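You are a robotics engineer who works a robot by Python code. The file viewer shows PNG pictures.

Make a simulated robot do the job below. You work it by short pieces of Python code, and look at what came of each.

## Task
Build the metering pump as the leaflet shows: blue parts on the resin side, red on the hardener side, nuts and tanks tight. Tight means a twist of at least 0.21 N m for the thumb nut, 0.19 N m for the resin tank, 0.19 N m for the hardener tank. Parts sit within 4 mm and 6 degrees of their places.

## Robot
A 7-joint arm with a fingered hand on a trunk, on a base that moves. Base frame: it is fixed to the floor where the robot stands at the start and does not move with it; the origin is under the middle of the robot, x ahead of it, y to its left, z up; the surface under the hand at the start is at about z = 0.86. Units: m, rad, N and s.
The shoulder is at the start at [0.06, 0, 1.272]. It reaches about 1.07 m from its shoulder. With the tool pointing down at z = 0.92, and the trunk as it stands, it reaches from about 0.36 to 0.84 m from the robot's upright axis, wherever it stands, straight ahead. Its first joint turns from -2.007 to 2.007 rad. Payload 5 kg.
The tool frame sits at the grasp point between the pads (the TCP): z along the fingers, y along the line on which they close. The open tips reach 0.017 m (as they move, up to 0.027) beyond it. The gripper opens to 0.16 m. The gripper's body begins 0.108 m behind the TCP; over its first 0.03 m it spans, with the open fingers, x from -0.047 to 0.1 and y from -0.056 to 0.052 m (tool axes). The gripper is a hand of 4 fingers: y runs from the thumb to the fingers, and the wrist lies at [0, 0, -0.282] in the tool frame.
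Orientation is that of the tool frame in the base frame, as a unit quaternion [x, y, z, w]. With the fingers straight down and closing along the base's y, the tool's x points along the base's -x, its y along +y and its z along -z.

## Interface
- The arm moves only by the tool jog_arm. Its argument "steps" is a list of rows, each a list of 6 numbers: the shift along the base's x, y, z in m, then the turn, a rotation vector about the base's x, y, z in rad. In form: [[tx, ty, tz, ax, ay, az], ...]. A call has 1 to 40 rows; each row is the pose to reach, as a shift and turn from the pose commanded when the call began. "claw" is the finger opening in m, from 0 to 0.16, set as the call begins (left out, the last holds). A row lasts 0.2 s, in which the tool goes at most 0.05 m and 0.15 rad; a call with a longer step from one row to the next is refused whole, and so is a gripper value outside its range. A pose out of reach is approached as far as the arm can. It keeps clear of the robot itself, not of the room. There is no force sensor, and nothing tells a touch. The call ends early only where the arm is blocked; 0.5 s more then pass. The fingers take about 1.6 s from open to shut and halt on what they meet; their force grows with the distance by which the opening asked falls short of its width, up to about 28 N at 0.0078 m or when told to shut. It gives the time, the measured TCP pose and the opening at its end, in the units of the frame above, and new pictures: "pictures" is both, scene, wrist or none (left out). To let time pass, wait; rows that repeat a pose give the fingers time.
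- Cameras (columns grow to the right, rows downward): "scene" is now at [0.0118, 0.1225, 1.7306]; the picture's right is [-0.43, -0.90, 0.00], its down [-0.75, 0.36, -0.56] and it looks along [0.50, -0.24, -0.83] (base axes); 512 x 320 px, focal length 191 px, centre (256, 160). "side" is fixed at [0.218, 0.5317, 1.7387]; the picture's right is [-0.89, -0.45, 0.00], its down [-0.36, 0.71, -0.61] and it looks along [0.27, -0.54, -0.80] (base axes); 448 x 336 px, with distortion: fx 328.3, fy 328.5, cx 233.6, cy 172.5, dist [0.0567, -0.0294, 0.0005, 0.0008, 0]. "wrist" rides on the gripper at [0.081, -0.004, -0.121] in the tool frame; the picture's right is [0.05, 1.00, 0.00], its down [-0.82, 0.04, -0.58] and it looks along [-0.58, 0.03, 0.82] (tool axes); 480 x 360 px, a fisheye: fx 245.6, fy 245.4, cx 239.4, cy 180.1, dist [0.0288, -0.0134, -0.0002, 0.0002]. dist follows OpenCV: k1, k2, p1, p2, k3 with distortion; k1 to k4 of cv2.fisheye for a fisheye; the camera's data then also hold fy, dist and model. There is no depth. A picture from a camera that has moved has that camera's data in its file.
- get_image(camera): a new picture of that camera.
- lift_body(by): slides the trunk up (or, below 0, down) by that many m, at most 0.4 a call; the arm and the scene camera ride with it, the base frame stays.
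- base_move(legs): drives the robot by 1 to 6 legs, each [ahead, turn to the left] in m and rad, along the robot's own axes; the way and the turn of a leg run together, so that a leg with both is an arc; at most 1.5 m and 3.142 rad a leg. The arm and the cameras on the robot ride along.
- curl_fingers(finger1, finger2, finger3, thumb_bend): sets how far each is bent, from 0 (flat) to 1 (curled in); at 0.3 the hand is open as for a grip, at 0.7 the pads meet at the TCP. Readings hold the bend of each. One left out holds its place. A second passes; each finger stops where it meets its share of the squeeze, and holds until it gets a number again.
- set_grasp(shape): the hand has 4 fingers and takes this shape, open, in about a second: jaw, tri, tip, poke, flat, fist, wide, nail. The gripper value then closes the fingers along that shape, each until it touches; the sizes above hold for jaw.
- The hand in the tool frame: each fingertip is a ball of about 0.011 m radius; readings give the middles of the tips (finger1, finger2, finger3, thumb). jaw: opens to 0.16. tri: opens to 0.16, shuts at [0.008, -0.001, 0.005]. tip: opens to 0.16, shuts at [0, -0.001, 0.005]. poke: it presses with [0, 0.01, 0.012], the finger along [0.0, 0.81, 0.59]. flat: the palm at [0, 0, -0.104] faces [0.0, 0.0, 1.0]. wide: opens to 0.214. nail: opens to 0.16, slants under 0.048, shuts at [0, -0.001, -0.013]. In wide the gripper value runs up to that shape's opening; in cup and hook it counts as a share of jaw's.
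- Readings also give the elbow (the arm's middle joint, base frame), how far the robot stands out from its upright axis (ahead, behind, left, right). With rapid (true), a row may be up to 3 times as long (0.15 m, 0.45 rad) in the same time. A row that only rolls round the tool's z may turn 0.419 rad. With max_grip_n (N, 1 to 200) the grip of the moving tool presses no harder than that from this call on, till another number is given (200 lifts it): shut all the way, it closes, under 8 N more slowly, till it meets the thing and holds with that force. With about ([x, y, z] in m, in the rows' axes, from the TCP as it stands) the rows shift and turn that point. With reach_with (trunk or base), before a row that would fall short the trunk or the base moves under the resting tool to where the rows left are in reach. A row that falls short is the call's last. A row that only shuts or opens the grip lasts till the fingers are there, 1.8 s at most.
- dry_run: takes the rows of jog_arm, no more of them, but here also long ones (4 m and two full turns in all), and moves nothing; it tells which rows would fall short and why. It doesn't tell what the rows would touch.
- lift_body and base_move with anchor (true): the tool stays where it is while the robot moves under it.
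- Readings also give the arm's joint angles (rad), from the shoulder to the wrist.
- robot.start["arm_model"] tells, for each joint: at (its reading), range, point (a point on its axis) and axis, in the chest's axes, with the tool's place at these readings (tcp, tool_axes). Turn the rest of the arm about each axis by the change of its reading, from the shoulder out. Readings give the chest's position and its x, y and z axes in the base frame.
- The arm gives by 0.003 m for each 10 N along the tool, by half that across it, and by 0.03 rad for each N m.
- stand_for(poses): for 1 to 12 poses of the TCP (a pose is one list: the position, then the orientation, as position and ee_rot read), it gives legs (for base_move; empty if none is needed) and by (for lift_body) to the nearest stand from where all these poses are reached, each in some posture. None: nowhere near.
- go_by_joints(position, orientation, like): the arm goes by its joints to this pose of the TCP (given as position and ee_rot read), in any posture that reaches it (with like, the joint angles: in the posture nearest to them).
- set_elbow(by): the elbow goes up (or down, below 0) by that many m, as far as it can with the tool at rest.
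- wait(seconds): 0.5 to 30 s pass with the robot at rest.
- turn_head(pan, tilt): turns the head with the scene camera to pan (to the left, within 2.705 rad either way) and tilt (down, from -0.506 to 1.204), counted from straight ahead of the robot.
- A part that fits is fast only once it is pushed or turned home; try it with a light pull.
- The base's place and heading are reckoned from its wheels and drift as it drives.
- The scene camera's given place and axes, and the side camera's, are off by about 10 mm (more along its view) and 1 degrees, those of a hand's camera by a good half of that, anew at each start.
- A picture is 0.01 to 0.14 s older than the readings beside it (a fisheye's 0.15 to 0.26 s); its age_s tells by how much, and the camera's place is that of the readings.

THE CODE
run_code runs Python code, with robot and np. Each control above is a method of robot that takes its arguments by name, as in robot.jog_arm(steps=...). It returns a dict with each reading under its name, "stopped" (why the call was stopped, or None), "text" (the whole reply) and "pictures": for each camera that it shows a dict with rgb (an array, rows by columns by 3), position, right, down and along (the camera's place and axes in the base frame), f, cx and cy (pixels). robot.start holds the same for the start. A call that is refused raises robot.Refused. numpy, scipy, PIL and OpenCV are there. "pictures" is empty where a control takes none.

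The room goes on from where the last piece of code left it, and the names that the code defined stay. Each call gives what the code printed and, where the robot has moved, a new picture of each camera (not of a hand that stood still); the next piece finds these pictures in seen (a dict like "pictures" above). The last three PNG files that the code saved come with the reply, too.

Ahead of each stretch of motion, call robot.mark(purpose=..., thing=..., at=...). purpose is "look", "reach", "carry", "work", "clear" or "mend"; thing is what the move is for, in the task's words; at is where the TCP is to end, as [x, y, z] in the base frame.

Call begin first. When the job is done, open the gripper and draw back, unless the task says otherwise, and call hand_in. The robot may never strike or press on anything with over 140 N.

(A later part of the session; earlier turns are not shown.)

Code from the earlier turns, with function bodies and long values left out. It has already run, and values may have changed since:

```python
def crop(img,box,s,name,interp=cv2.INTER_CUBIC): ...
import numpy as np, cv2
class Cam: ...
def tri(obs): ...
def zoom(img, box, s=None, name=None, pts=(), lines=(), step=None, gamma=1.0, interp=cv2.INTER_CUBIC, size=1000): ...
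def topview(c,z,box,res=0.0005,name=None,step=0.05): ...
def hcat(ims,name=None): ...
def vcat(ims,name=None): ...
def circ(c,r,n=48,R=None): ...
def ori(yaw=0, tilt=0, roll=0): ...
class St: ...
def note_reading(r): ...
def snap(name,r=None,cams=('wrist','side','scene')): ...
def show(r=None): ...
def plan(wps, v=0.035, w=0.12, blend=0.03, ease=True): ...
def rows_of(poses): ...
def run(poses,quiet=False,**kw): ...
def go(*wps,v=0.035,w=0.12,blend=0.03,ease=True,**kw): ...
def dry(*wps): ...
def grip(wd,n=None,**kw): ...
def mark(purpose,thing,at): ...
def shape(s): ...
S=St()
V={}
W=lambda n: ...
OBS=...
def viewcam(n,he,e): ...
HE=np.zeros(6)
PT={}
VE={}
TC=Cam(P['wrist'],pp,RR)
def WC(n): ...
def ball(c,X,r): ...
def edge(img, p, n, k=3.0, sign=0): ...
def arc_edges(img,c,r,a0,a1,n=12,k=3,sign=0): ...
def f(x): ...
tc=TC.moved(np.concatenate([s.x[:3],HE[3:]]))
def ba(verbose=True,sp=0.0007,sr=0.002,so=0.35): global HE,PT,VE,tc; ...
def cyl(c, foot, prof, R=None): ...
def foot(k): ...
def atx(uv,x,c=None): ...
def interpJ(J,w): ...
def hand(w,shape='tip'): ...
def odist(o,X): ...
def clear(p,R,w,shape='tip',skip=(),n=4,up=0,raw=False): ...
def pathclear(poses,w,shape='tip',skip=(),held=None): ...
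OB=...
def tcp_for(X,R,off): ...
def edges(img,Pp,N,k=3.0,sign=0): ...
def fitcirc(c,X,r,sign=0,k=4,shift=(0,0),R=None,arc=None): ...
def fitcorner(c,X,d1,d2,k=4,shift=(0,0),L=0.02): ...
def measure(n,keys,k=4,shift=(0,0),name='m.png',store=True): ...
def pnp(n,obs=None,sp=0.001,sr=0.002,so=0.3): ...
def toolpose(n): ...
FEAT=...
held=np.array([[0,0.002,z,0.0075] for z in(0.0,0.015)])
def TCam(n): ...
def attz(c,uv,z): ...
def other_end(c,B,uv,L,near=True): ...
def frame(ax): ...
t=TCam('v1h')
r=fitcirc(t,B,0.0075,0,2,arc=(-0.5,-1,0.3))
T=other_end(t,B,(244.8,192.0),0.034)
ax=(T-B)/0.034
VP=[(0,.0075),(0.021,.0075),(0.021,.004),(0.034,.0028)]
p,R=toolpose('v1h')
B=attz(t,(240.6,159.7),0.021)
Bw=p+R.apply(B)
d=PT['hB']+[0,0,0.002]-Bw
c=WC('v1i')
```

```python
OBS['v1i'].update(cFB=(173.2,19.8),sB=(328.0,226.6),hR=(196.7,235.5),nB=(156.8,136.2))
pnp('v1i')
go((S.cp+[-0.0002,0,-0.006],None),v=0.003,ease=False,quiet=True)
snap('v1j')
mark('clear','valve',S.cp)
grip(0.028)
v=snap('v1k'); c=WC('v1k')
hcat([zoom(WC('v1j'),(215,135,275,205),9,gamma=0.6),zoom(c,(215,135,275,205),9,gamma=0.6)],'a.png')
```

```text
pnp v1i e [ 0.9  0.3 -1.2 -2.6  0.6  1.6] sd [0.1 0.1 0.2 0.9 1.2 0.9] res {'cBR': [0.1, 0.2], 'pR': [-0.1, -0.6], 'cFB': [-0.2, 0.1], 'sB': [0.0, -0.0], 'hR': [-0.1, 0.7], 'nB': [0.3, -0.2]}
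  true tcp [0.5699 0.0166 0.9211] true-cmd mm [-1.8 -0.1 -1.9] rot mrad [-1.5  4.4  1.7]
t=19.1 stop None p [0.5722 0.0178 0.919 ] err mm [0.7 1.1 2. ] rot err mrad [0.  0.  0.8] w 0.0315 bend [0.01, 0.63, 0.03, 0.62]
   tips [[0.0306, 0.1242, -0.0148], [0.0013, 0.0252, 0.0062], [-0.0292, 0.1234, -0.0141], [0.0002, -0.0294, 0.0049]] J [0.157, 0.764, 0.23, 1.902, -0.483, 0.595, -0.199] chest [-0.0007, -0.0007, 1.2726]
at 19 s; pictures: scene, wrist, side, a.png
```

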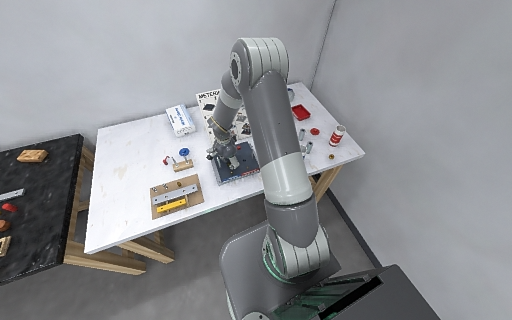

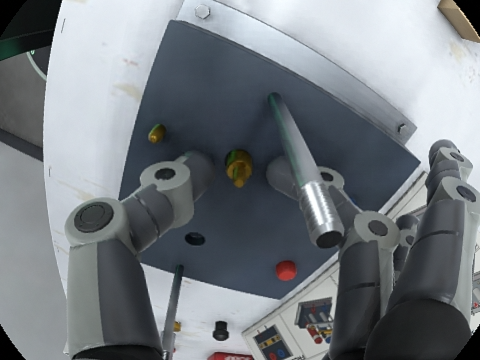

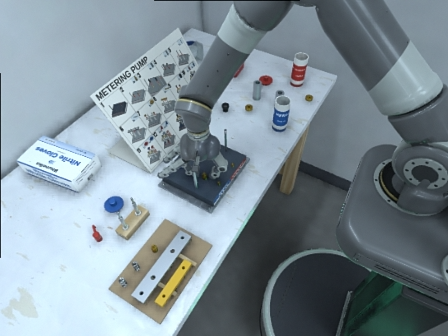

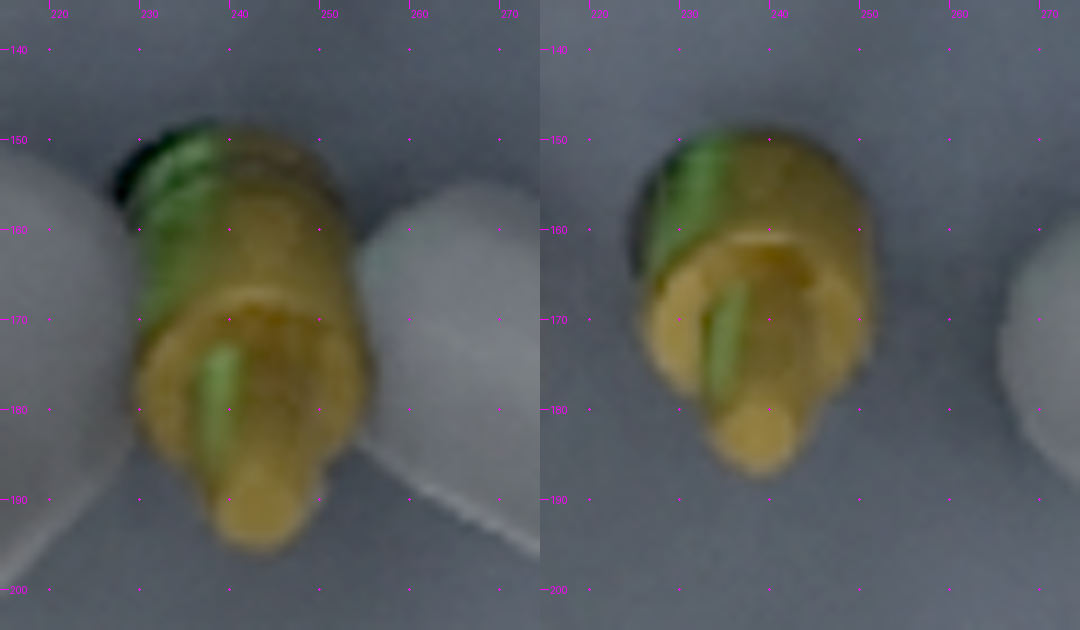

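```python
FEAT['sB']=('c',0.0028,0); FEAT['sR']=('c',0.0028,0)
def remeasure(n,keys,prev=None,**kw):
    # start from a pose that is guessed from an earlier view
    if prev is not None: VE[n]=VE[prev].copy()
    measure(n,keys,**kw); pnp(n)
remeasure('v1j',['cBR','pR','hR','sB'],'v1i',name='b.png',k=5)
remeasure('v1k',['cBR','pR','hR','sB','cBB'],'v1i',name='c.png',k=5)
c=WC('v1k')
def height_on_axis(c,uv,xy):
    d=c.ray(uv); t=((np.array(xy[:2])-c.pos[:2])@d[:2])/(d[:2]@d[:2]); X=c.pos+d*t; return X,(X[:2]-xy[:2])*1000
print(height_on_axis(c,(238.9,183.0),PT['hB']))
print(V['v1j']['r'])
zoom(c,(215,135,275,205),12,'a.png',gamma=0.6,lines=cyl(c,PT['hB']-[0,0,0.008],VP)+[(c.proj(circ(PT['hB'],0.0088)),(255,0,0))])
```

```text
cBR [279.5 298.8] d [ 0.1 -0.1] r 0.0000 res 0.06 con 63
pR [286.7 274.9] d [0.3 1. ] r 0.0078 res 0.05 con 17
hR [194.9 238.5] d [0.7 0.4] r 0.0085 res 0.08 con 22
sB [331.4 237.6] d [-1.5  2.6] r 0.0028 res 0.11 con 36
pnp v1j e [ 0.1  1.6 -0.7 -2.1  0.9  0.3] sd [0.3 0.4 0.3 1.2 1.6 1.3] res {'cBR': [0.1, 0.3], 'pR': [-0.2, -0.6], 'hR': [-0.1, 0.3], 'sB': [0.0, -0.0]}
  true tcp [0.5709 0.0161 0.9172] true-cmd mm [-0.6 -0.5  0.3] rot mrad [-2.5 -0.3  2.7]
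cBR [279.5 299.4] d [-0.   0.8] r 0.0000 res 0.08 con 68
pR [286.5 275.5] d [0.1 1.8] r 0.0079 res 0.14 con 17
hR [194.5 238.8] d [-0.2  1. ] r 0.0085 res 0.13 con 25
sB [328.9 239.5] d [0.4 5.2] r 0.0029 res 0.09 con 34
cBB [421.3 161.4] d [ 0.6 -0. ] r 0.0000 res 0.09 con 77
pnp v1k e [ 1.1  0.5 -2.6 -2.4 -1.1 -0.8] sd [0.2 0.2 0.2 1.  1.2 1.1] res {'cBR': [0.2, 0.1], 'pR': [0.0, -0.7], 'hR': [-0.2, 0.4], 'sB': [0.0, -0.1], 'cBB': [0.0, 0.5]}
  true tcp [0.5715 0.0161 0.9166] true-cmd mm [ 0.  -0.5 -0.4] rot mrad [-3.2  1.2 -0.3]
(array([0.5707, 0.0169, 0.9221]), array([0.901 , 0.3589]))
{'stopped': None, 'clock': 17.6, 'position': [0.5717, 0.0175, 0.9193], 'ee_rot': [0.573, 0.82, 0.001, 0.001], 'width': 0.0125, 'shape': 'tip', 'bend': [0.27, 0.68, 0.26, 0.67], 'fingertips': [[0.0296, 0.0952, 0.0035], [-0.0002, 0.016, 0.0058], [-0.03, 0.0957, 0.0045], [0.0006, -0.0178, 0.0043]], 'joint angles': [0.157, 0.763, 0.23, 1.906, -0.483, 0.588, -0.197], 'elbow': [0.3512, -0.036, 1.5243], "joints allow a turn about the tool's z of": [4.712, -3.142], 'trunk travel left (down, up)': [-0.881, 0.109], 'robot x, y, heading': [-0.0009, -0.0004, 0.0], 'stands out': [0.687, 0.302, 0.345, 0.345], 'chest position': [-0.001, -0.0008, 1.2727], 'chest axes': [[1.0, 0.0, 0.0004], [0.0, 1.0, 0.0], [-0.0004, 0.0, 1.0]], 'head pan, tilt': [-0.443, 0.979]}
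at 19 s; pictures: b.png, c.png, a.png
```

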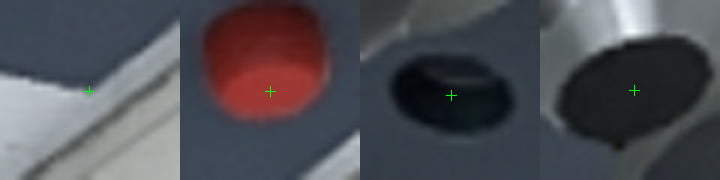

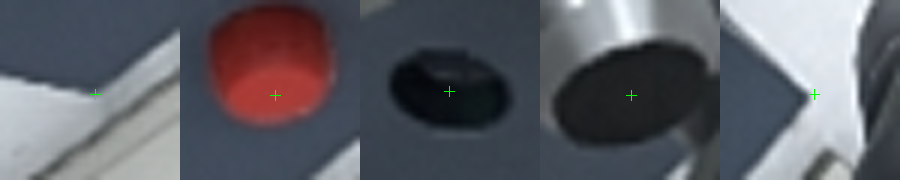

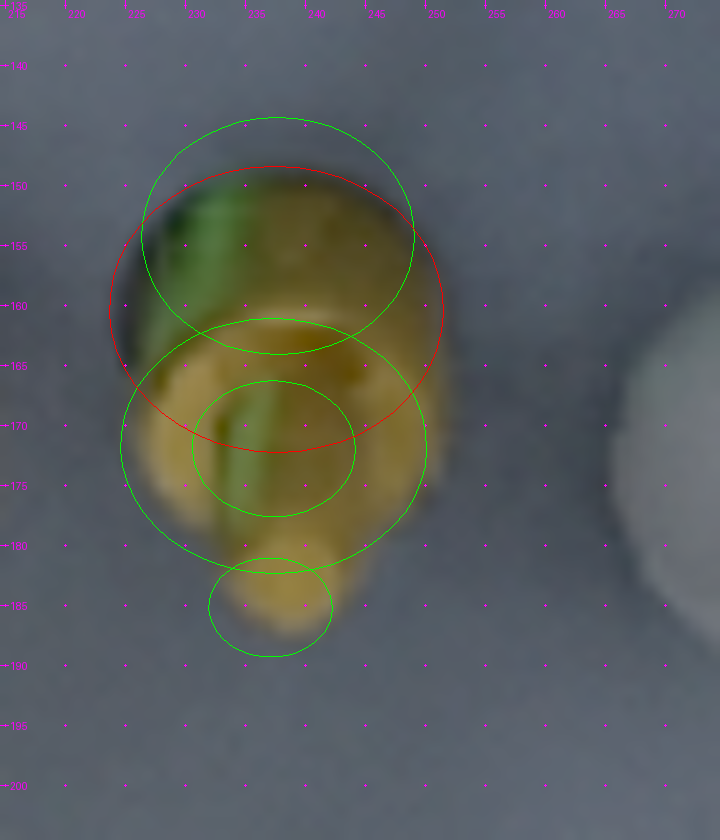

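```python
def setc(k,X,r=None,z0=None,z1=None):
    o=OB.get(k,('c',0,0,0,0,0)); OB[k]=('c',X[0],X[1],o[3] if r is None else r,o[4] if z0 is None else z0,o[5] if z1 is None else z1)
setc('vB',PT['hB'],0.0075,0.89,0.91); setc('vBs',PT['hB'],0.004,0.89,0.923)
setc('v2',PT['vt2']);setc('v2s',PT['vt2']);setc('s1',PT['st1']-[0.001,0.001,0]);setc('s2',PT['st2']-[0.001,0.001,0])
setc('studB',PT['sB']);setc('studR',PT['sR']);OB['bridge']=('b',0.5328,0.3078,0.02,0.105,-3.6,0.86,0.884)
R=ori(-11,0,-3.7); p=tcp_for([PT['vt2'][0],PT['vt2'][1],0.8825],R,[0,0.001,0.0045])+[0,0,0.001]
print(clear(p,R,0.026,skip=('v2',),n=5))
ps=plan([(S.cp+[0,0,0.115],None),([0.578,0.14,1.035],ori(-40,0,-2)),(p+[0,-0.01,0.07],R),(p+[0,0,0.03],R),(p,R)],v=0.035,blend=0.025)
print(pathclear(ps,0.028,skip=('v2',)))
mark('reach','valve',p)
run(ps,claw=0.025)
v=snap('v2g'); c=WC('v2g')
measure('v2g',['b1','b2','b3','b4'],k=5,name=None); pnp('v2g'); c=WC('v2g')
zoom(c,(190,130,290,210),9,'a.png',lines=cyl(c,foot('vt2'),VP),pts=[tc.proj([0,0.001,0.0045])])
```

```text
card/th_tip 5 table/th_tip 8 s2/f1_tip 9 s1/f2 10 bridge/th_tip 14
card/th_tip@15 5 table/th_tip@15 8 s2/f1_tip@15 9 s1/f2@15 9 vB/f2_tip@0 9 of 16 rows
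t=22.7 stop None p [0.5816 0.2803 0.887 ] err mm [-0.1  1.6 -0.9] rot err mrad [-2.1  2.3  3.7] w 0.0242 bend [0.01, 0.64, 0.02, 0.64]
   tips [[0.0301, 0.1246, -0.014], [0.0005, 0.0231, 0.0069], [-0.0303, 0.1254, -0.0152], [0.0009, -0.0254, 0.004]] J [-0.141, 0.981, 0.443, 1.637, -0.745, 0.712, -0.703] chest [-0.0005, -0.0006, 1.2723]
b1 [112.  107.6] d [ 1.9 -0.2] r 0.0049 res 0.18 con 76
b2 [196.3  92.4] d [-0.1  0.3] r 0.0060 res 0.12 con 67
b3 [357.1  82.4] d [-3.6  0.4] r 0.0060 res 0.07 con 94
b4 [420.   85.5] d [-3.6 -0.1] r 0.0049 res 0.07 con 85
pnp v2g e [-0.8  0.5  2.9 -0.2  0.4  0.3] sd [0.1 0.1 0.2 1.7 2.  1.1] res {'b1': [-0.1, 0.1], 'b2': [0.0, 0.0], 'b3': [0.2, -0.1], 'b4': [-0.0, 0.0]}
  true tcp [0.5823 0.2793 0.8886] true-cmd mm [0.6 0.7 0.6] rot mrad [-1.9  4.9  4.6]
at 23 s; pictures: scene, wrist, side, a.png
```

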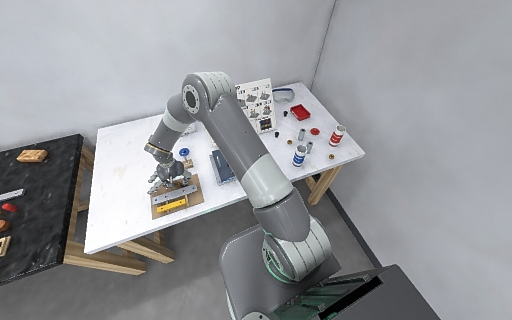

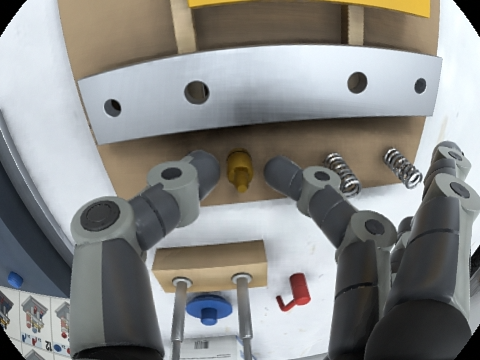

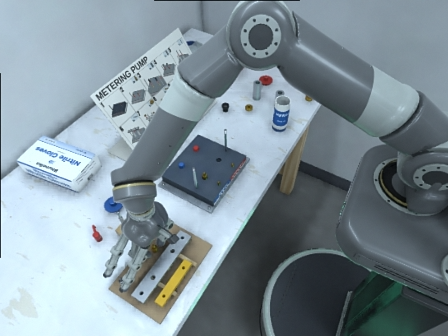

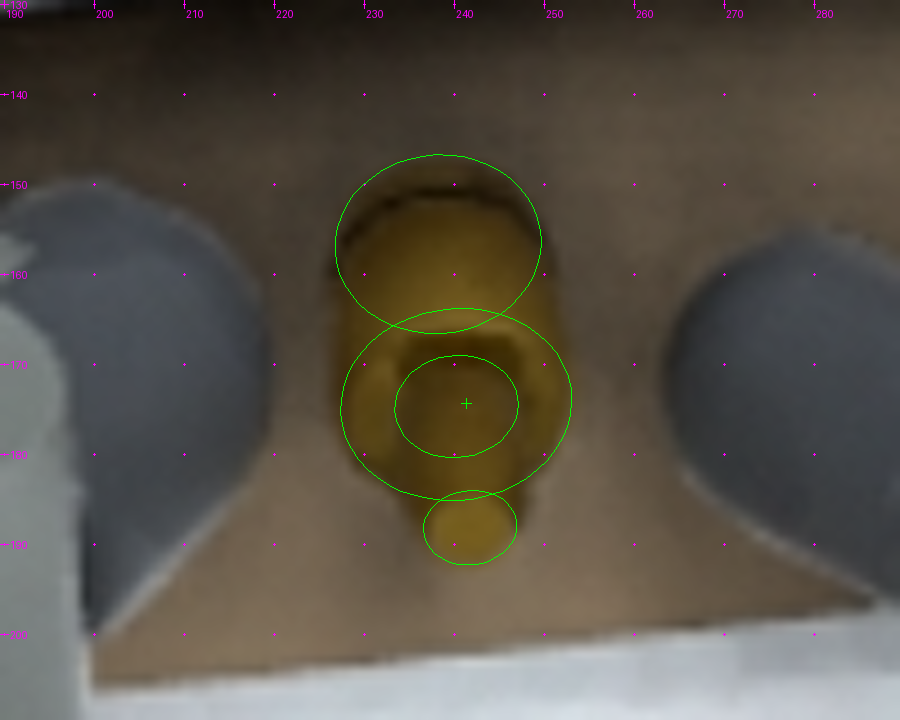

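```python
run([(S.cp+[0,-0.0007,-0.0015],S.cR)],quiet=True)
grip(0.0105,10)
v=snap('v2c'); measure('v2c',['b1','b2','b3','b4'],k=5,name=None); pnp('v2c')
pt,Rt=toolpose('v2c'); Bv=Rt.inv().apply(np.array([PT['vt2'][0],PT['vt2'][1],0.8645])-pt); print('valve foot in tool',Bv)
assert S.r['width']>0.011
del OB['v2'],OB['v2s']
R=ori(-70,0,-3.7); p=tcp_for(PT['hR']+[0,0,0.008],R,Bv)
ps=plan([(S.cp+[0,0,0.06],None),([0.578,0.19,1.04],ori(-30,0,-3.7)),([p[0],p[1]+0.07,1.045],R),(p+[0,0,0.07],R),(p,R)],v=0.035,blend=0.025)
print(pathclear(ps[3:],0.015,held=held))
mark('carry','valve',p-[0,0,0.011])
run(ps)
v=snap('v2h'); c=WC('v2h')
hcat([zoom(WC('v2c'),(215,130,275,205),9,gamma=0.6),zoom(c,(215,130,275,205),9,gamma=0.6,lines=[(c.proj(circ(PT['hR'],0.0088)),(255,0,0))])],'a.png')
zoom(c,(120,0,420,300),4,'b.png',pts=[c.proj(PT[k]) for k in PT if k[0] in 'chpns'],gamma=0.7)
```

```text
t=24.5 stop None p [0.581  0.2784 0.8859] err mm [-0.7  0.4 -0.5] rot err mrad [-2.1  2.3  1.7] w 0.0143 bend [0.14, 0.68, 0.13, 0.66]
   tips [[0.0306, 0.1093, -0.0027], [-0.0001, 0.0151, 0.0043], [-0.0296, 0.11, -0.0053], [0.0, -0.0192, 0.0031]] J [-0.141, 0.983, 0.442, 1.639, -0.745, 0.707, -0.698] chest [-0.0005, -0.0007, 1.2722]
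b1 [111.4 110.5] d [-0.3 -0.3] r 0.0051 res 0.20 con 63
b2 [198.2  94.9] d [ 0.4 -0.4] r 0.0062 res 0.10 con 60
b3 [362.7  84.8] d [ 1.5 -0.3] r 0.0062 res 0.06 con 86
b4 [425.4  88. ] d [ 1.6 -0.2] r 0.0050 res 0.07 con 75
pnp v2c e [ 0.4 -0.4 -0.9 -0.3 -0.2 -0.2] sd [0.1 0.1 0.2 1.7 2.  1.1] res {'b1': [0.0, 0.0], 'b2': [0.0, -0.0], 'b3': [0.0, -0.0], 'b4': [-0.1, 0.1]}
  true tcp [0.5818 0.278  0.8848] true-cmd mm [ 0.1  0.1 -1.6] rot mrad [-2.4  1.9  3.6]
valve foot in tool [0.0002 0.0006 0.0204]
base/held@14 6 nipR/th_tip@14 17 studB/held@7 25 studR/th_tip@12 26 portB/f1_tip@14 27 of 15 rows
t=28.7 stop None p [ 0.5642 -0.0677  0.927 ] err mm [1.2 0.4 0.5] rot err mrad [-1.3 -0.3  0.7] w 0.0141 bend [0.2, 0.68, 0.27, 0.66]
   tips [[0.0291, 0.1005, 0.0032], [-0.0001, 0.0151, 0.0043], [-0.0299, 0.0946, 0.0044], [0.0, -0.0192, 0.0031]] J [0.372, 0.723, 0.264, 1.972, -0.475, 0.499, -0.339] chest [-0.0005, -0.0008, 1.2723]
at 29 s; pictures: scene, wrist, side, a.png, b.png
```

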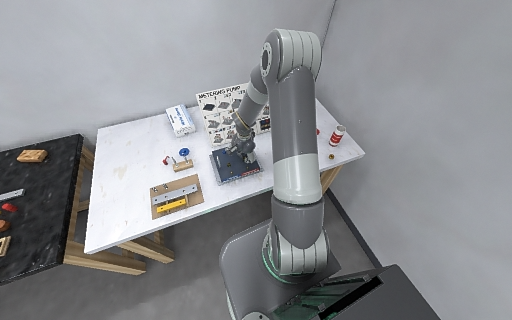

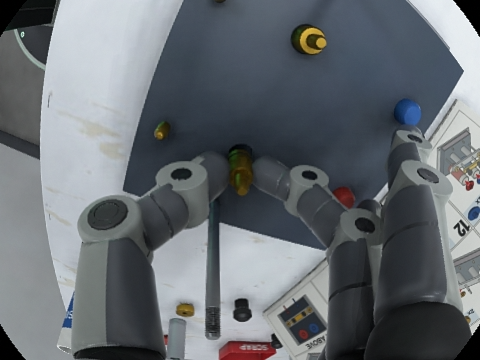

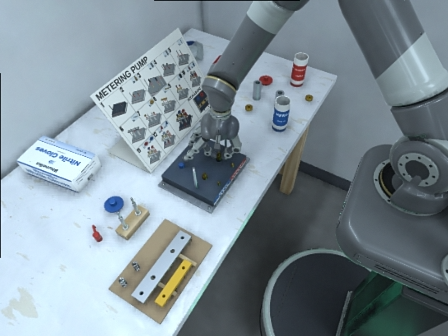

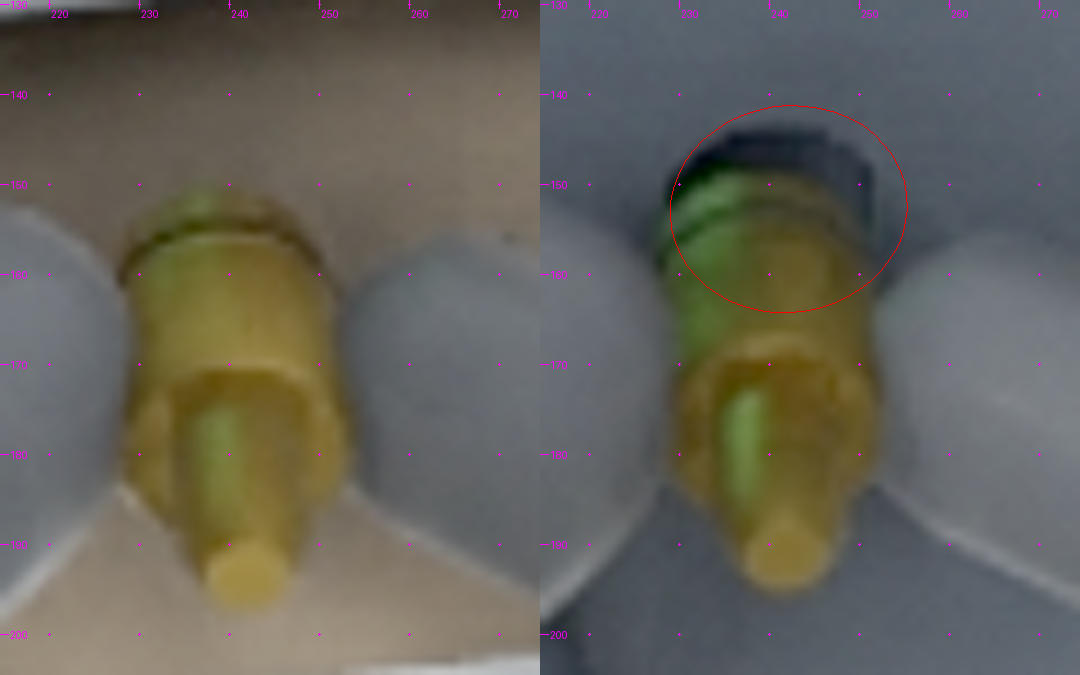

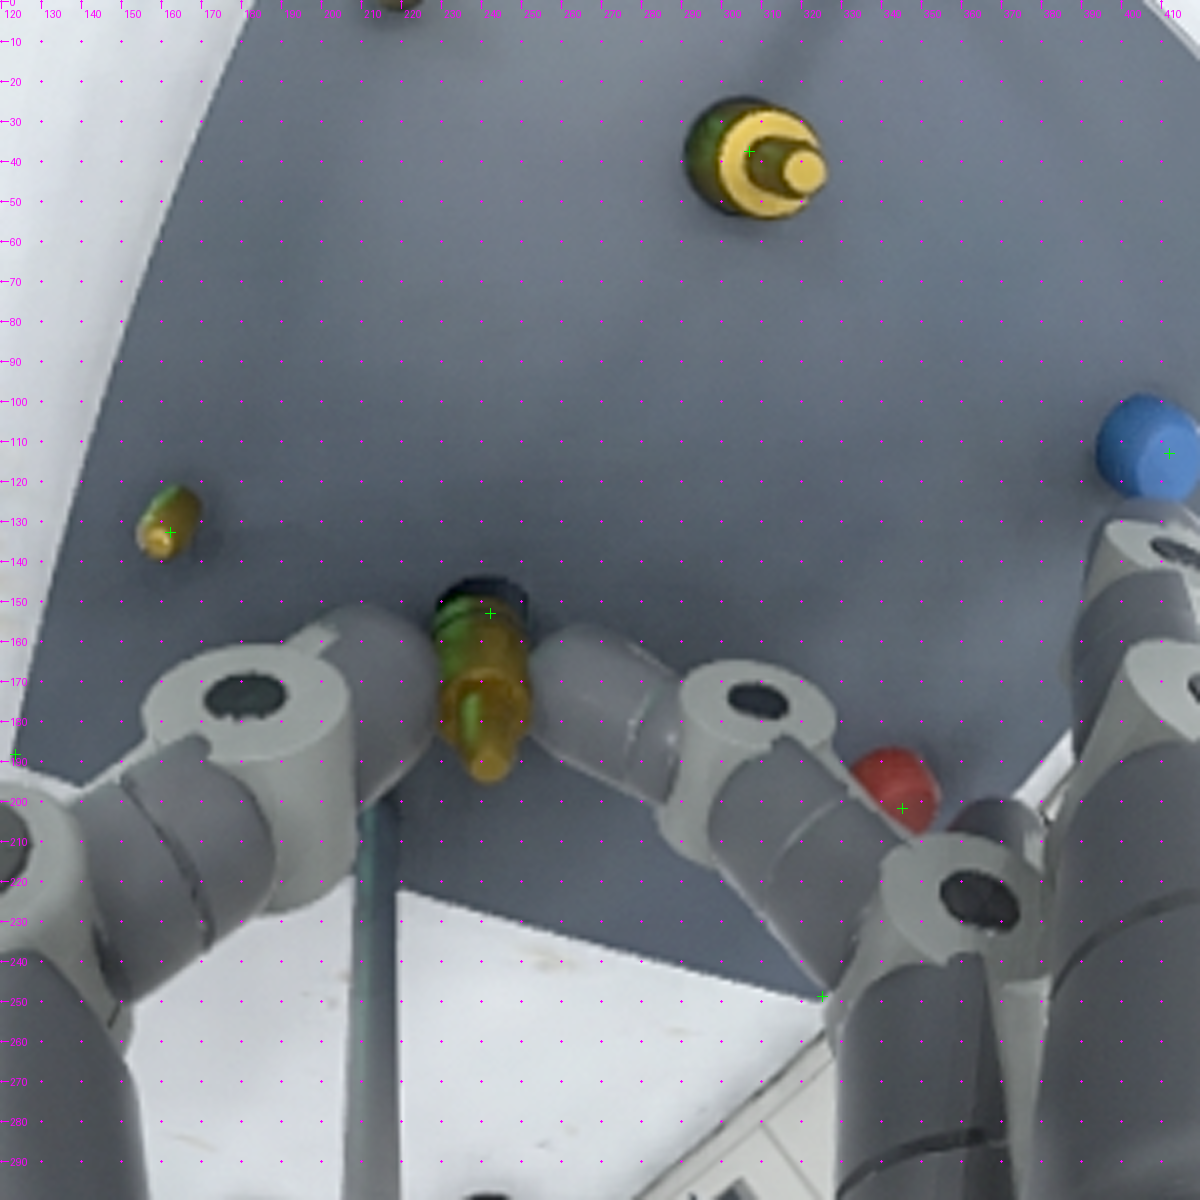

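```python
measure('v2h',['pB','cBB','sR'],k=4,name='b.png',shift=(-1.5,1.5))
c=WC('v2h')
r=fitcirc(c,PT['hR'],0.0088,1,2.5,(-2.5,2.5),arc=(0,-1,0.3)); print(r)
OBS['v2h'].update(hR=tuple(r[0]),nR=(159.2,135.2))
pnp('v2h')
t=TCam('v2h'); p,R=toolpose('v2h'); c=WC('v2h')
B=attz(t,(239.1,159.2),0.0204); T=other_end(t,B,(241.4,191.0),0.034); ax=(T-B)/0.034
Bw=p+R.apply(B); print(B,'diff',(PT['hR']-Bw)*1000,R.apply(ax))
print('valve B top',tri([(c,(320.6,42.6)),(WC('v1k'),(238.9,183.0))]))
zoom(t,(220,135,270,205),14,'c.png',gamma=0.6,lines=cyl(t,B,VP,frame(ax))+[(c.proj(circ(PT['hR'],0.0088)),(255,0,0))])
```

```text
pB [412.7 115. ] d [0.6 1.9] r 0.0080 res 0.34 con 16
cBB [463.5  70.7] d [-0.   0.9] r 0.0000 res 0.02 con 109
sR [212.4 335.8] d [-2.8  2.5] r 0.0041 res 0.22 con 47
(array([240.404 , 155.1602]), np.float64(0.008765629071340639), 0.11953933910121663, 16.422849655151367)
pnp v2h e [ 1.   1.3 -1.3 -1.2  0.7 -0.3] sd [0.1 0.2 0.2 1.7 1.5 1.1] res {'pB': [-1.1, -0.3], 'cBB': [0.3, 0.1], 'sR': [-0.0, 0.4], 'hR': [-0.1, -0.1], 'nR': [0.6, -0.2]}
  true tcp [ 0.5629 -0.0682  0.9251] true-cmd mm [-0.  -0.1 -1.3] rot mrad [-2.8  4.6  0.3]
[ 0.001  -0.0004  0.0204] diff [ 1.3837 -0.2436 -6.5528] [-0.0285  0.0137  0.9995]
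valve B top (array([0.5706, 0.0164, 0.9211]), [[0.4, 0.3], [-0.5, -0.3]])
at 29 s; pictures: b.png, c.png
```

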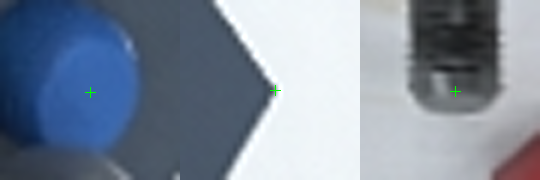

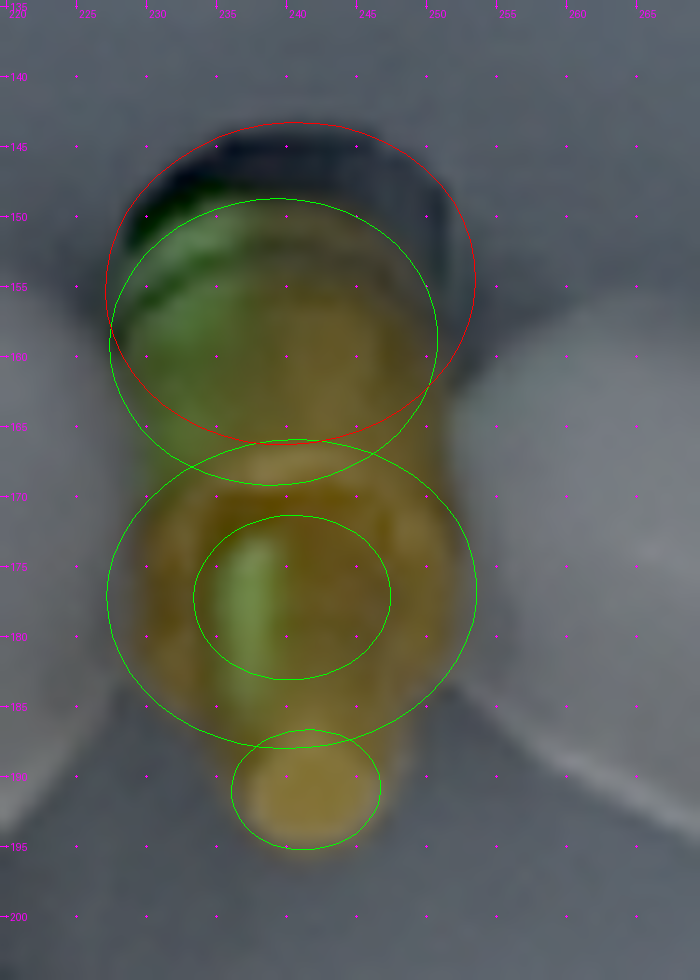

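```python
p0=S.cp.copy()
go((p0+[0.001,-0.0002,-0.004],None),(p0+[0.001,-0.0002,-0.010],None),v=0.0035,blend=0,ease=False)
snap('v2j')
mark('clear','valve',S.cp)
grip(0.026)
v=snap('v2k'); c=WC('v2k')
hcat([zoom(WC('v2j'),(215,135,275,205),9,gamma=0.6),zoom(c,(215,135,275,205),9,gamma=0.6)],'a.png')
remeasure('v2k',['pB','cBB','sR','cBR'],'v2h',name='b.png')
```

```text
t=29.5 stop None p [ 0.564 -0.067  0.919] err mm [0.  1.3 2.5] rot err mrad [-4.1 -0.8  0.6] w 0.0142 bend [0.2, 0.68, 0.27, 0.66]
   tips [[0.0291, 0.1005, 0.0032], [-0.0001, 0.0151, 0.0043], [-0.0299, 0.0946, 0.0044], [0.0, -0.0192, 0.0031]] J [0.363, 0.74, 0.253, 1.967, -0.476, 0.485, -0.328] chest [-0.0008, -0.0008, 1.2724]
t=30.8 stop None p [ 0.5656 -0.0658  0.9199] err mm [1.6 2.5 3.4] rot err mrad [-4.1 -0.8  0.6] w 0.0289 bend [0.07, 0.64, 0.03, 0.63]
   tips [[0.0302, 0.1169, -0.0081], [0.0002, 0.024, 0.0062], [-0.03, 0.1232, -0.013], [-0.0002, -0.025, 0.0032]] J [0.361, 0.738, 0.255, 1.967, -0.476, 0.485, -0.328] chest [-0.0006, -0.0006, 1.2723]
pB [417.2 120.2] d [1.9 0.3] r 0.0080 res 0.15 con 13
cBB [468.7  73.9] d [0.3 0. ] r 0.0000 res 0.02 con 108
sR [210.1 353. ] d [1.8 2.4] r 0.0019 res 0.15 con 41
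cBR [325.  256.1] d [ 0.9 -0.6] r 0.0000 res 0.08 con 60
pnp v2k e [ 0.5  0.7 -2.4 -0.2 -2.6  0.1] sd [0.1 0.3 0.2 1.7 1.5 1.6] res {'pB': [-0.5, -0.2], 'cBB': [0.7, -0.0], 'sR': [0.1, -0.3], 'cBR': [-0.0, 0.9]}
  true tcp [ 0.5641 -0.0671  0.9166] true-cmd mm [0.1 1.2 0.2] rot mrad [-2.5 -0.3  0.5]
at 31 s; pictures: scene, wrist, side, a.png, b.png
```

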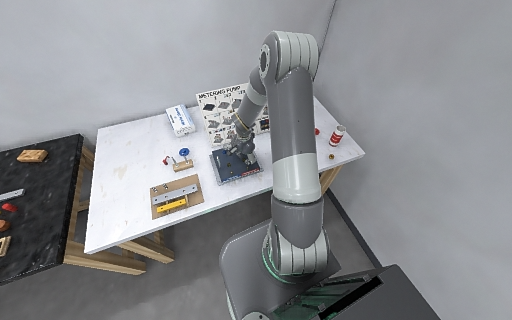

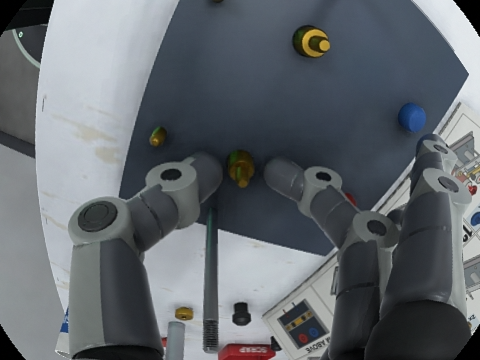

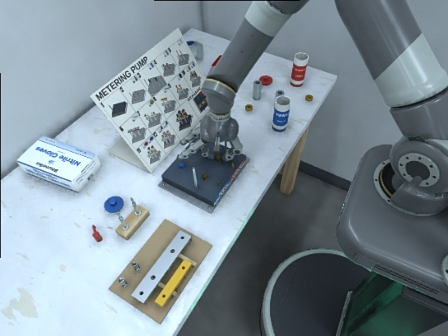

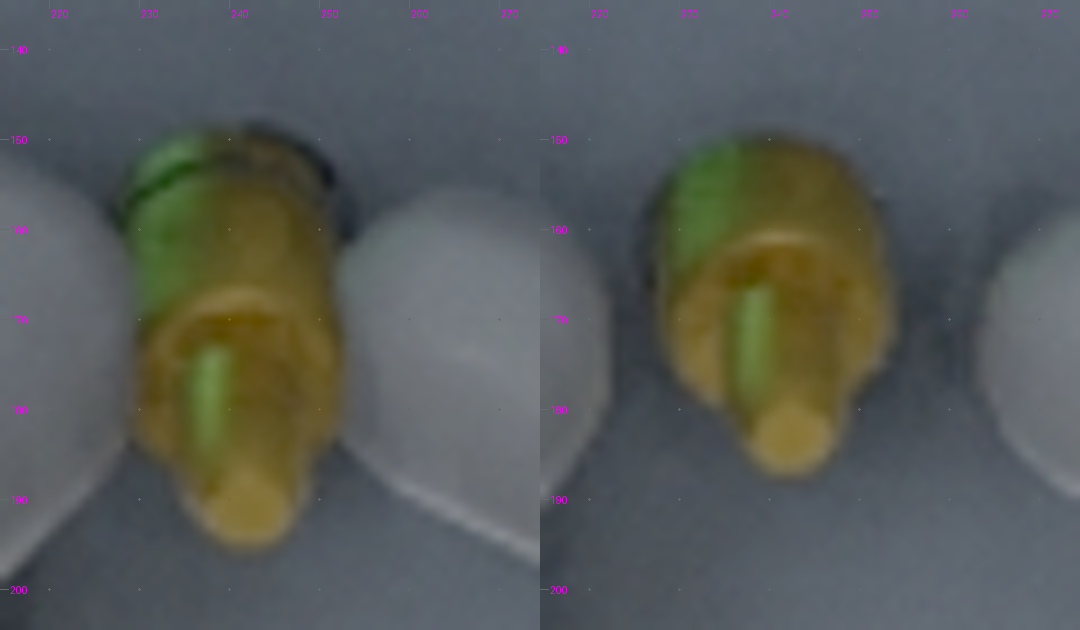

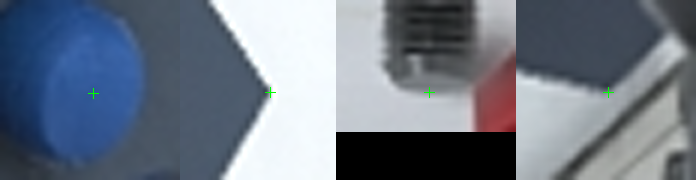

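```python
print(height_on_axis(WC('v2k'),(242.1,183.3),PT['hR']))
SPR=[(0,.0072),(0.032,.0072),(0.032,.0048)]
zc=0.8645
S1=np.array([0.5967,0.3458,zc]); S2=np.array([0.5994,0.3973,zc])
vcat([zoom(WC(n),b,9,lines=cyl(WC(n),S1,SPR)+cyl(WC(n),S2,SPR)) for n,b in(('v2g',(315,140,430,205)),('v1',(320,120,435,175)))],'a.png')
```

```text
(array([ 0.5652, -0.067 ,  0.9206]), array([0.5291, 0.2835]))
at 31 s; pictures: a.png
```

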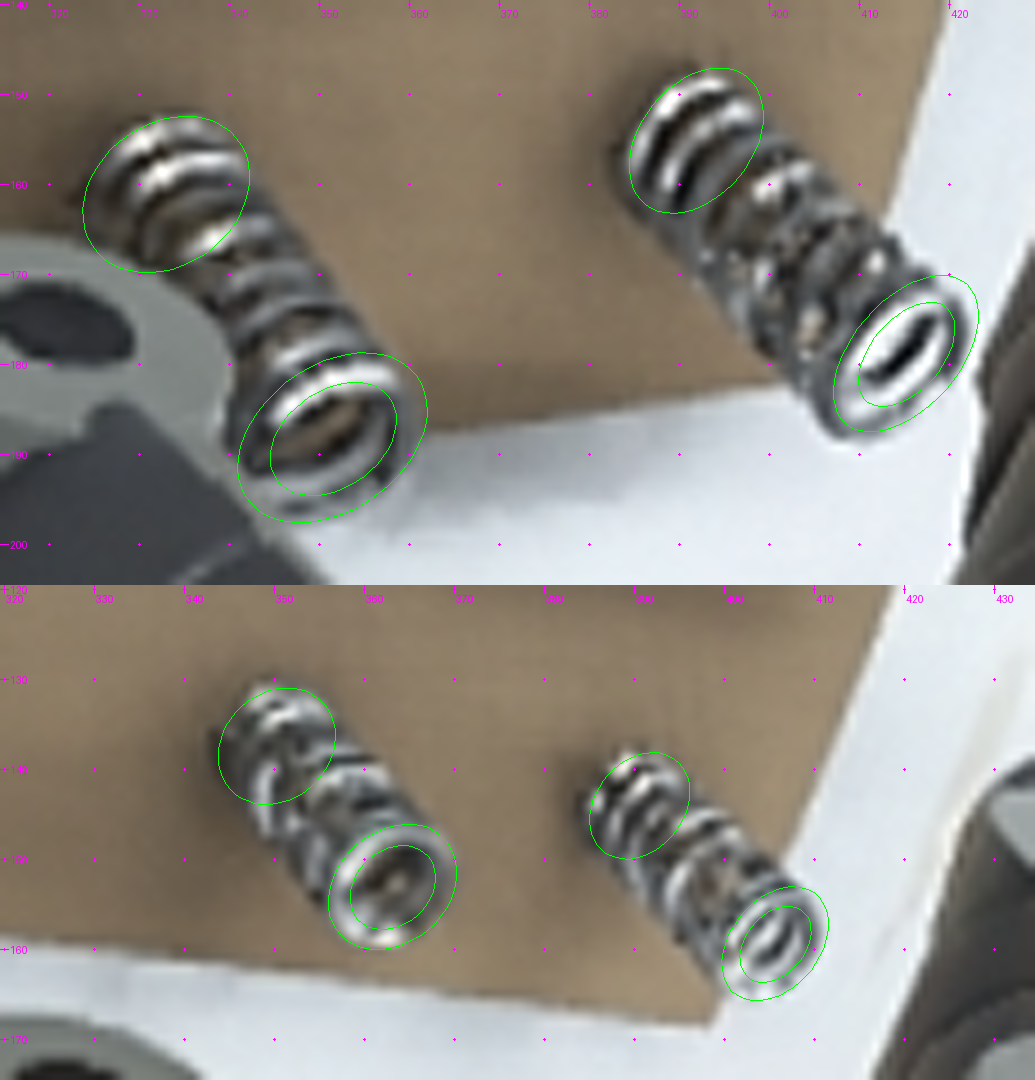

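```python
S1=np.array([0.5967,0.3455,zc]); S2=np.array([0.5994,0.3968,zc]); SPR=[(0,.0072),(0.0315,.0072),(0.0315,.0048)]
VB=np.array([0.5706,0.0165,0.9212]); VR=np.array([0.5652,-0.067,0.9212])
setc('vR',VR,0.0075,0.89,0.91); setc('vRs',VR,0.004,0.89,0.922)
R=ori(-45,0,-3.7); p=tcp_for(S1+[0,0,0.019],R,[0,0.0008,0.0045])+[0,0,0.0005]
print(clear(p,R,0.026,skip=('s1',),n=5))
ps=plan([(S.cp+[0,0,0.115],None),([0.582,0.16,1.035],ori(-55,0,-3.7)),(p+[0,-0.01,0.08],R),(p+[0,0,0.035],R),(p,R)],v=0.038,blend=0.025)
print(pathclear(ps,0.028,skip=('s1',)))
mark('reach','spring',p)
run(ps)
v=snap('s1g')
measure('s1g',['b1','b2','b3','b4','bc3','bc4'],k=5,name='b.png'); pnp('s1g'); c=WC('s1g')
zoom(c,(190,130,290,210),9,'a.png',lines=cyl(c,S1,SPR),pts=[tc.proj([0,0.001,0.0045])])
```

```text
card/th_tip 5 bridge/th_tip 8 table/th_tip 9 s2/f2_tip 16 yoke/th 58
card/th_tip@18 5 vRs/f2_tip@0 7 vR/f2_tip@0 7 bridge/th_tip@18 8 base/th_tip@0 8 of 19 rows
t=35.1 stop None p [0.5956 0.3463 0.887 ] err mm [-0.3  1.6 -1.4] rot err mrad [ 0.6  0.5 -1.2] w 0.0276 bend [0.01, 0.64, 0.03, 0.63]
   tips [[0.0305, 0.1247, -0.0155], [0.0002, 0.024, 0.0062], [-0.0302, 0.1215, -0.0126], [-0.0003, -0.0258, 0.0045]] J [-0.332, 1.023, 0.346, 1.484, -0.663, 0.757, -0.099] chest [-0.0001, 0.0018, 1.273]
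b1 [ 61.  219.7] d [-0.8 -1.1] r 0.0046 res 0.08 con 42
b2 [ 83.5 189.2] d [-1.  -0.5] r 0.0059 res 0.14 con 51
b3 [162.  100.3] d [-2.2  0.5] r 0.0061 res 0.10 con 56
b4 [233.4  37.2] d [-2.7  1. ] r 0.0051 res 0.06 con 78
bc4 [287.6  48.3] d [-3.5  1.5] r 0.0000 res 0.04 con 66
pnp s1g e [ 0.6  1.5  1.1 -0.6  0.2  2.8] sd [0.1 0.1 0.3 1.7 2.  1.1] res {'b1': [0.0, 0.2], 'b2': [0.0, -0.1], 'b3': [0.2, 0.1], 'b4': [-0.3, 0.3], 'bc4': [0.2, -0.5]}
  true tcp [0.5958 0.3464 0.8878] true-cmd mm [-0.2  1.7 -0.6] rot mrad [-1.7  3.  -0.2]
at 35 s; pictures: scene, wrist, side, b.png, a.png
```

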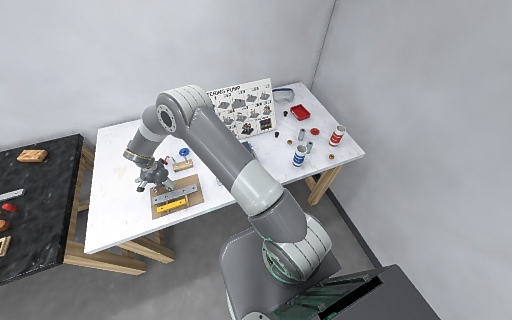

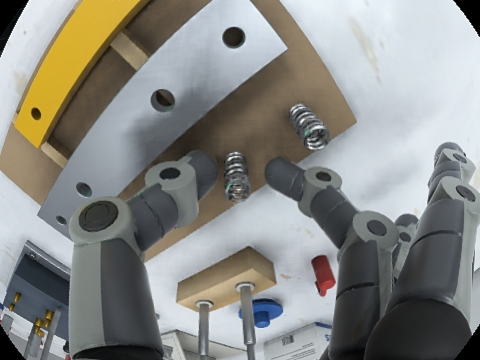

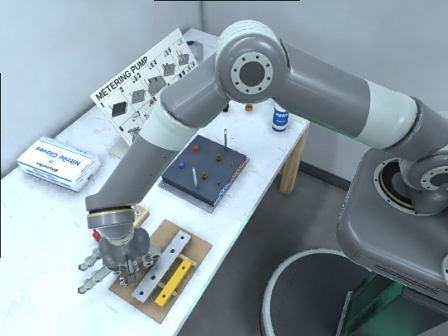

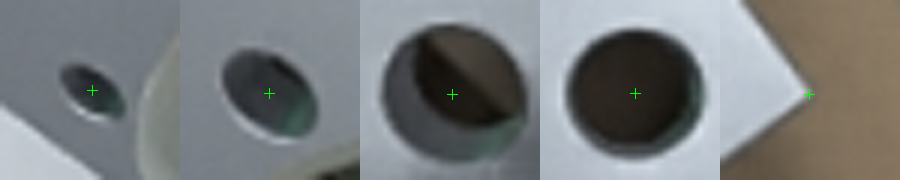

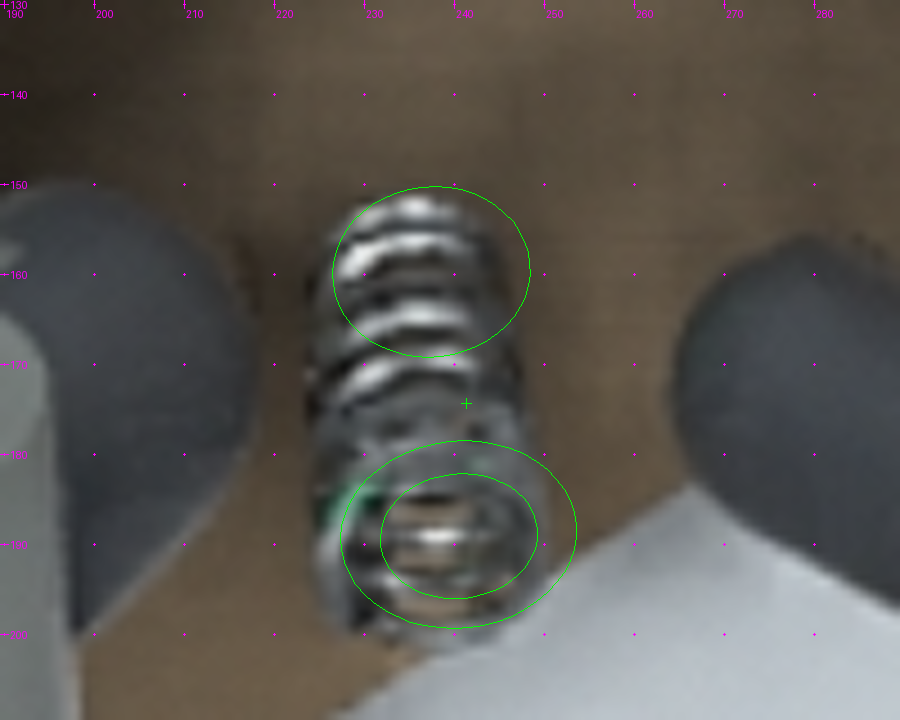

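```python
run([(S.cp+S.cR.apply([-0.0018,-0.0026,0]),S.cR)],quiet=True)
grip(0.0105,6)
v=snap('s1c'); measure('s1c',['b1','b2','b3','b4','bc4'],k=5,name=None); pnp('s1c')
zoom(WC('s1c'),(190,130,290,210),9,'a.png',pts=[tc.proj([0,0.001,0.0045])])
```

```text
t=36.9 stop None p [0.5954 0.3427 0.887 ] err mm [ 0.   1.1 -1.3] rot err mrad [-0.9 -3.1 -3.2] w 0.0142 bend [0.08, 0.68, 0.07, 0.66]
   tips [[0.0304, 0.1177, -0.0104], [0.0004, 0.0149, 0.0057], [-0.0301, 0.1183, -0.009], [0.0, -0.0182, 0.003]] J [-0.326, 1.018, 0.346, 1.496, -0.661, 0.749, -0.098] chest [-0.0001, 0.0019, 1.273]
b1 [ 62.2 220.5] d [-0.5  1.6] r 0.0047 res 0.17 con 46
b2 [ 85.6 189.1] d [-0.7  2.1] r 0.0060 res 0.17 con 57
b3 [167.8  97.7] d [-1.1  2.8] r 0.0062 res 0.12 con 63
b4 [241.2  33.7] d [-0.9  2.4] r 0.0052 res 0.06 con 92
bc4 [295.4  45.7] d [-1.4  3.2] r 0.0000 res 0.03 con 71
pnp s1c e [-0.5  1.4 -0.5  0.9 -0.3  1.5] sd [0.1 0.1 0.2 1.7 2.  1.1] res {'b1': [0.1, 0.0], 'b2': [0.1, -0.1], 'b3': [-0.0, 0.0], 'b4': [-0.3, 0.4], 'bc4': [0.3, -0.4]}
  true tcp [0.5946 0.3428 0.8863] true-cmd mm [-0.8  1.2 -2. ] rot mrad [ 2.5  0.4 -0.3]
at 37 s; pictures: scene, wrist, side, a.png
```

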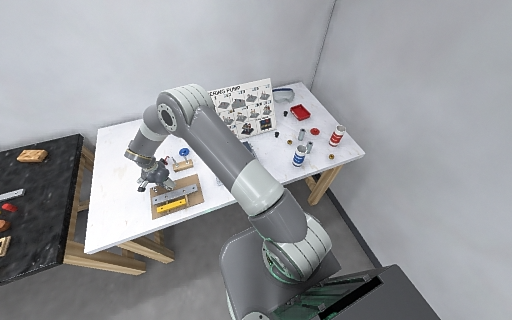

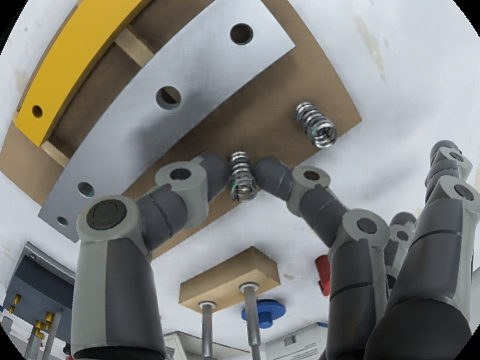

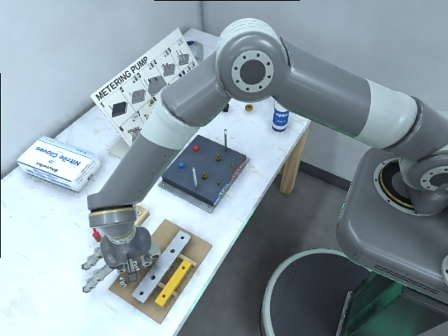

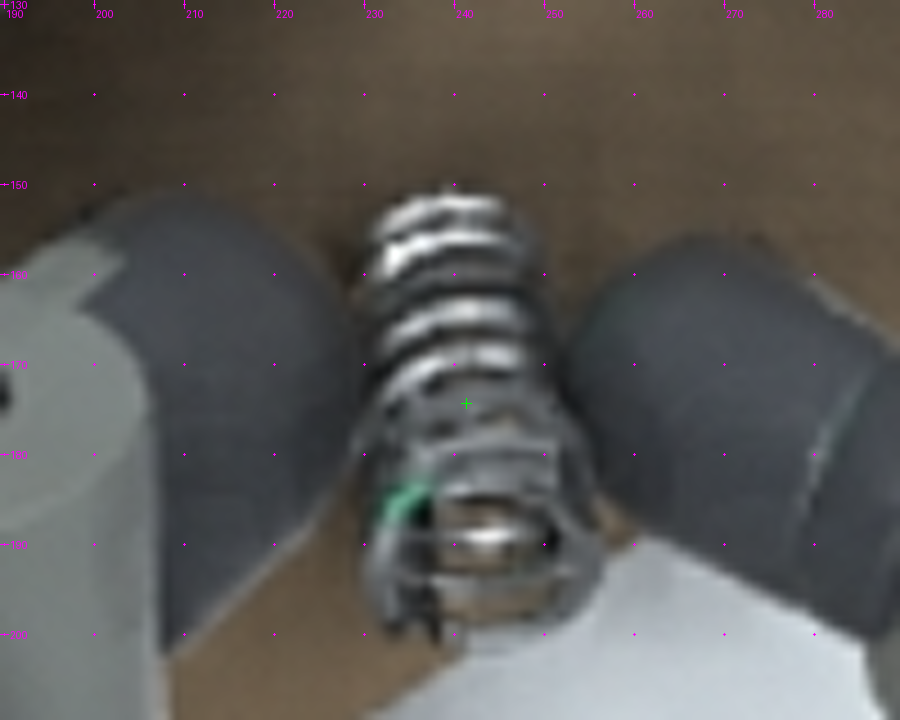

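```python
del OB['s1']
Bs=attz(TCam('s1c'),(239.3,160.3),0.0218); print(Bs)
R=ori(-72,0,-3.7); p=tcp_for(VB+[0,0,0.008],R,Bs)+[0,0,0.001]
ps=plan([(S.cp+[0,0,0.06],None),([0.582,0.20,1.04],ori(-58,0,-3.7)),([p[0],p[1]+0.012,1.048],R),(p+[0,0,0.04],R),(p,R)],v=0.035,blend=0.022)
print(pathclear(ps[3:],0.015,held=held))
mark('carry','spring',p-[0,0,0.02])
run(ps)
v=snap('s1h')
measure('s1h',['cBR','pR','sB','cBB'],k=5,name='b.png',shift=(-1,1)); c=WC('s1h')
zoom(c,(215,125,275,205),12,'a.png',gamma=0.6,pts=[c.proj(VB)])
zoom(c,(140,0,380,300),4,'c.png',pts=[c.proj(PT[k]) for k in PT if k[0] in 'chpns'],gamma=0.7)
```

```text
[-0.0007 -0.0003  0.0218]
vBs/held@13 7 vB/held@13 20 studB/f2_tip@10 25 base/held@13 32 nipB/th_tip@13 32 of 14 rows
t=40.7 stop None p [0.5673 0.0176 0.9501] err mm [-2.   0.8 -1.9] rot err mrad [-0.3  0.1  1.2] w 0.0128 bend [0.27, 0.68, 0.25, 0.66]
   tips [[0.0307, 0.0955, 0.0035], [0.0006, 0.0146, 0.0062], [-0.0295, 0.0966, 0.0042], [0.0, -0.0182, 0.003]] J [0.194, 0.667, 0.26, 1.986, -0.454, 0.536, -0.164] chest [-0.0001, 0.0018, 1.2732]
cBR [281.6 273.5] d [-1.2 -0.4] r 0.0000 res 0.06 con 69
pR [286.1 245.7] d [-1.4  0.6] r 0.0078 res 0.09 con 19
sB [313.3 162.1] d [-3.8  2.4] r 0.0030 res 0.19 con 26
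cBB [397.1 134.9] d [0.3 1. ] r 0.0000 res 0.47 con 4
at 41 s; pictures: scene, wrist, side, b.png, a.png, c.png
```

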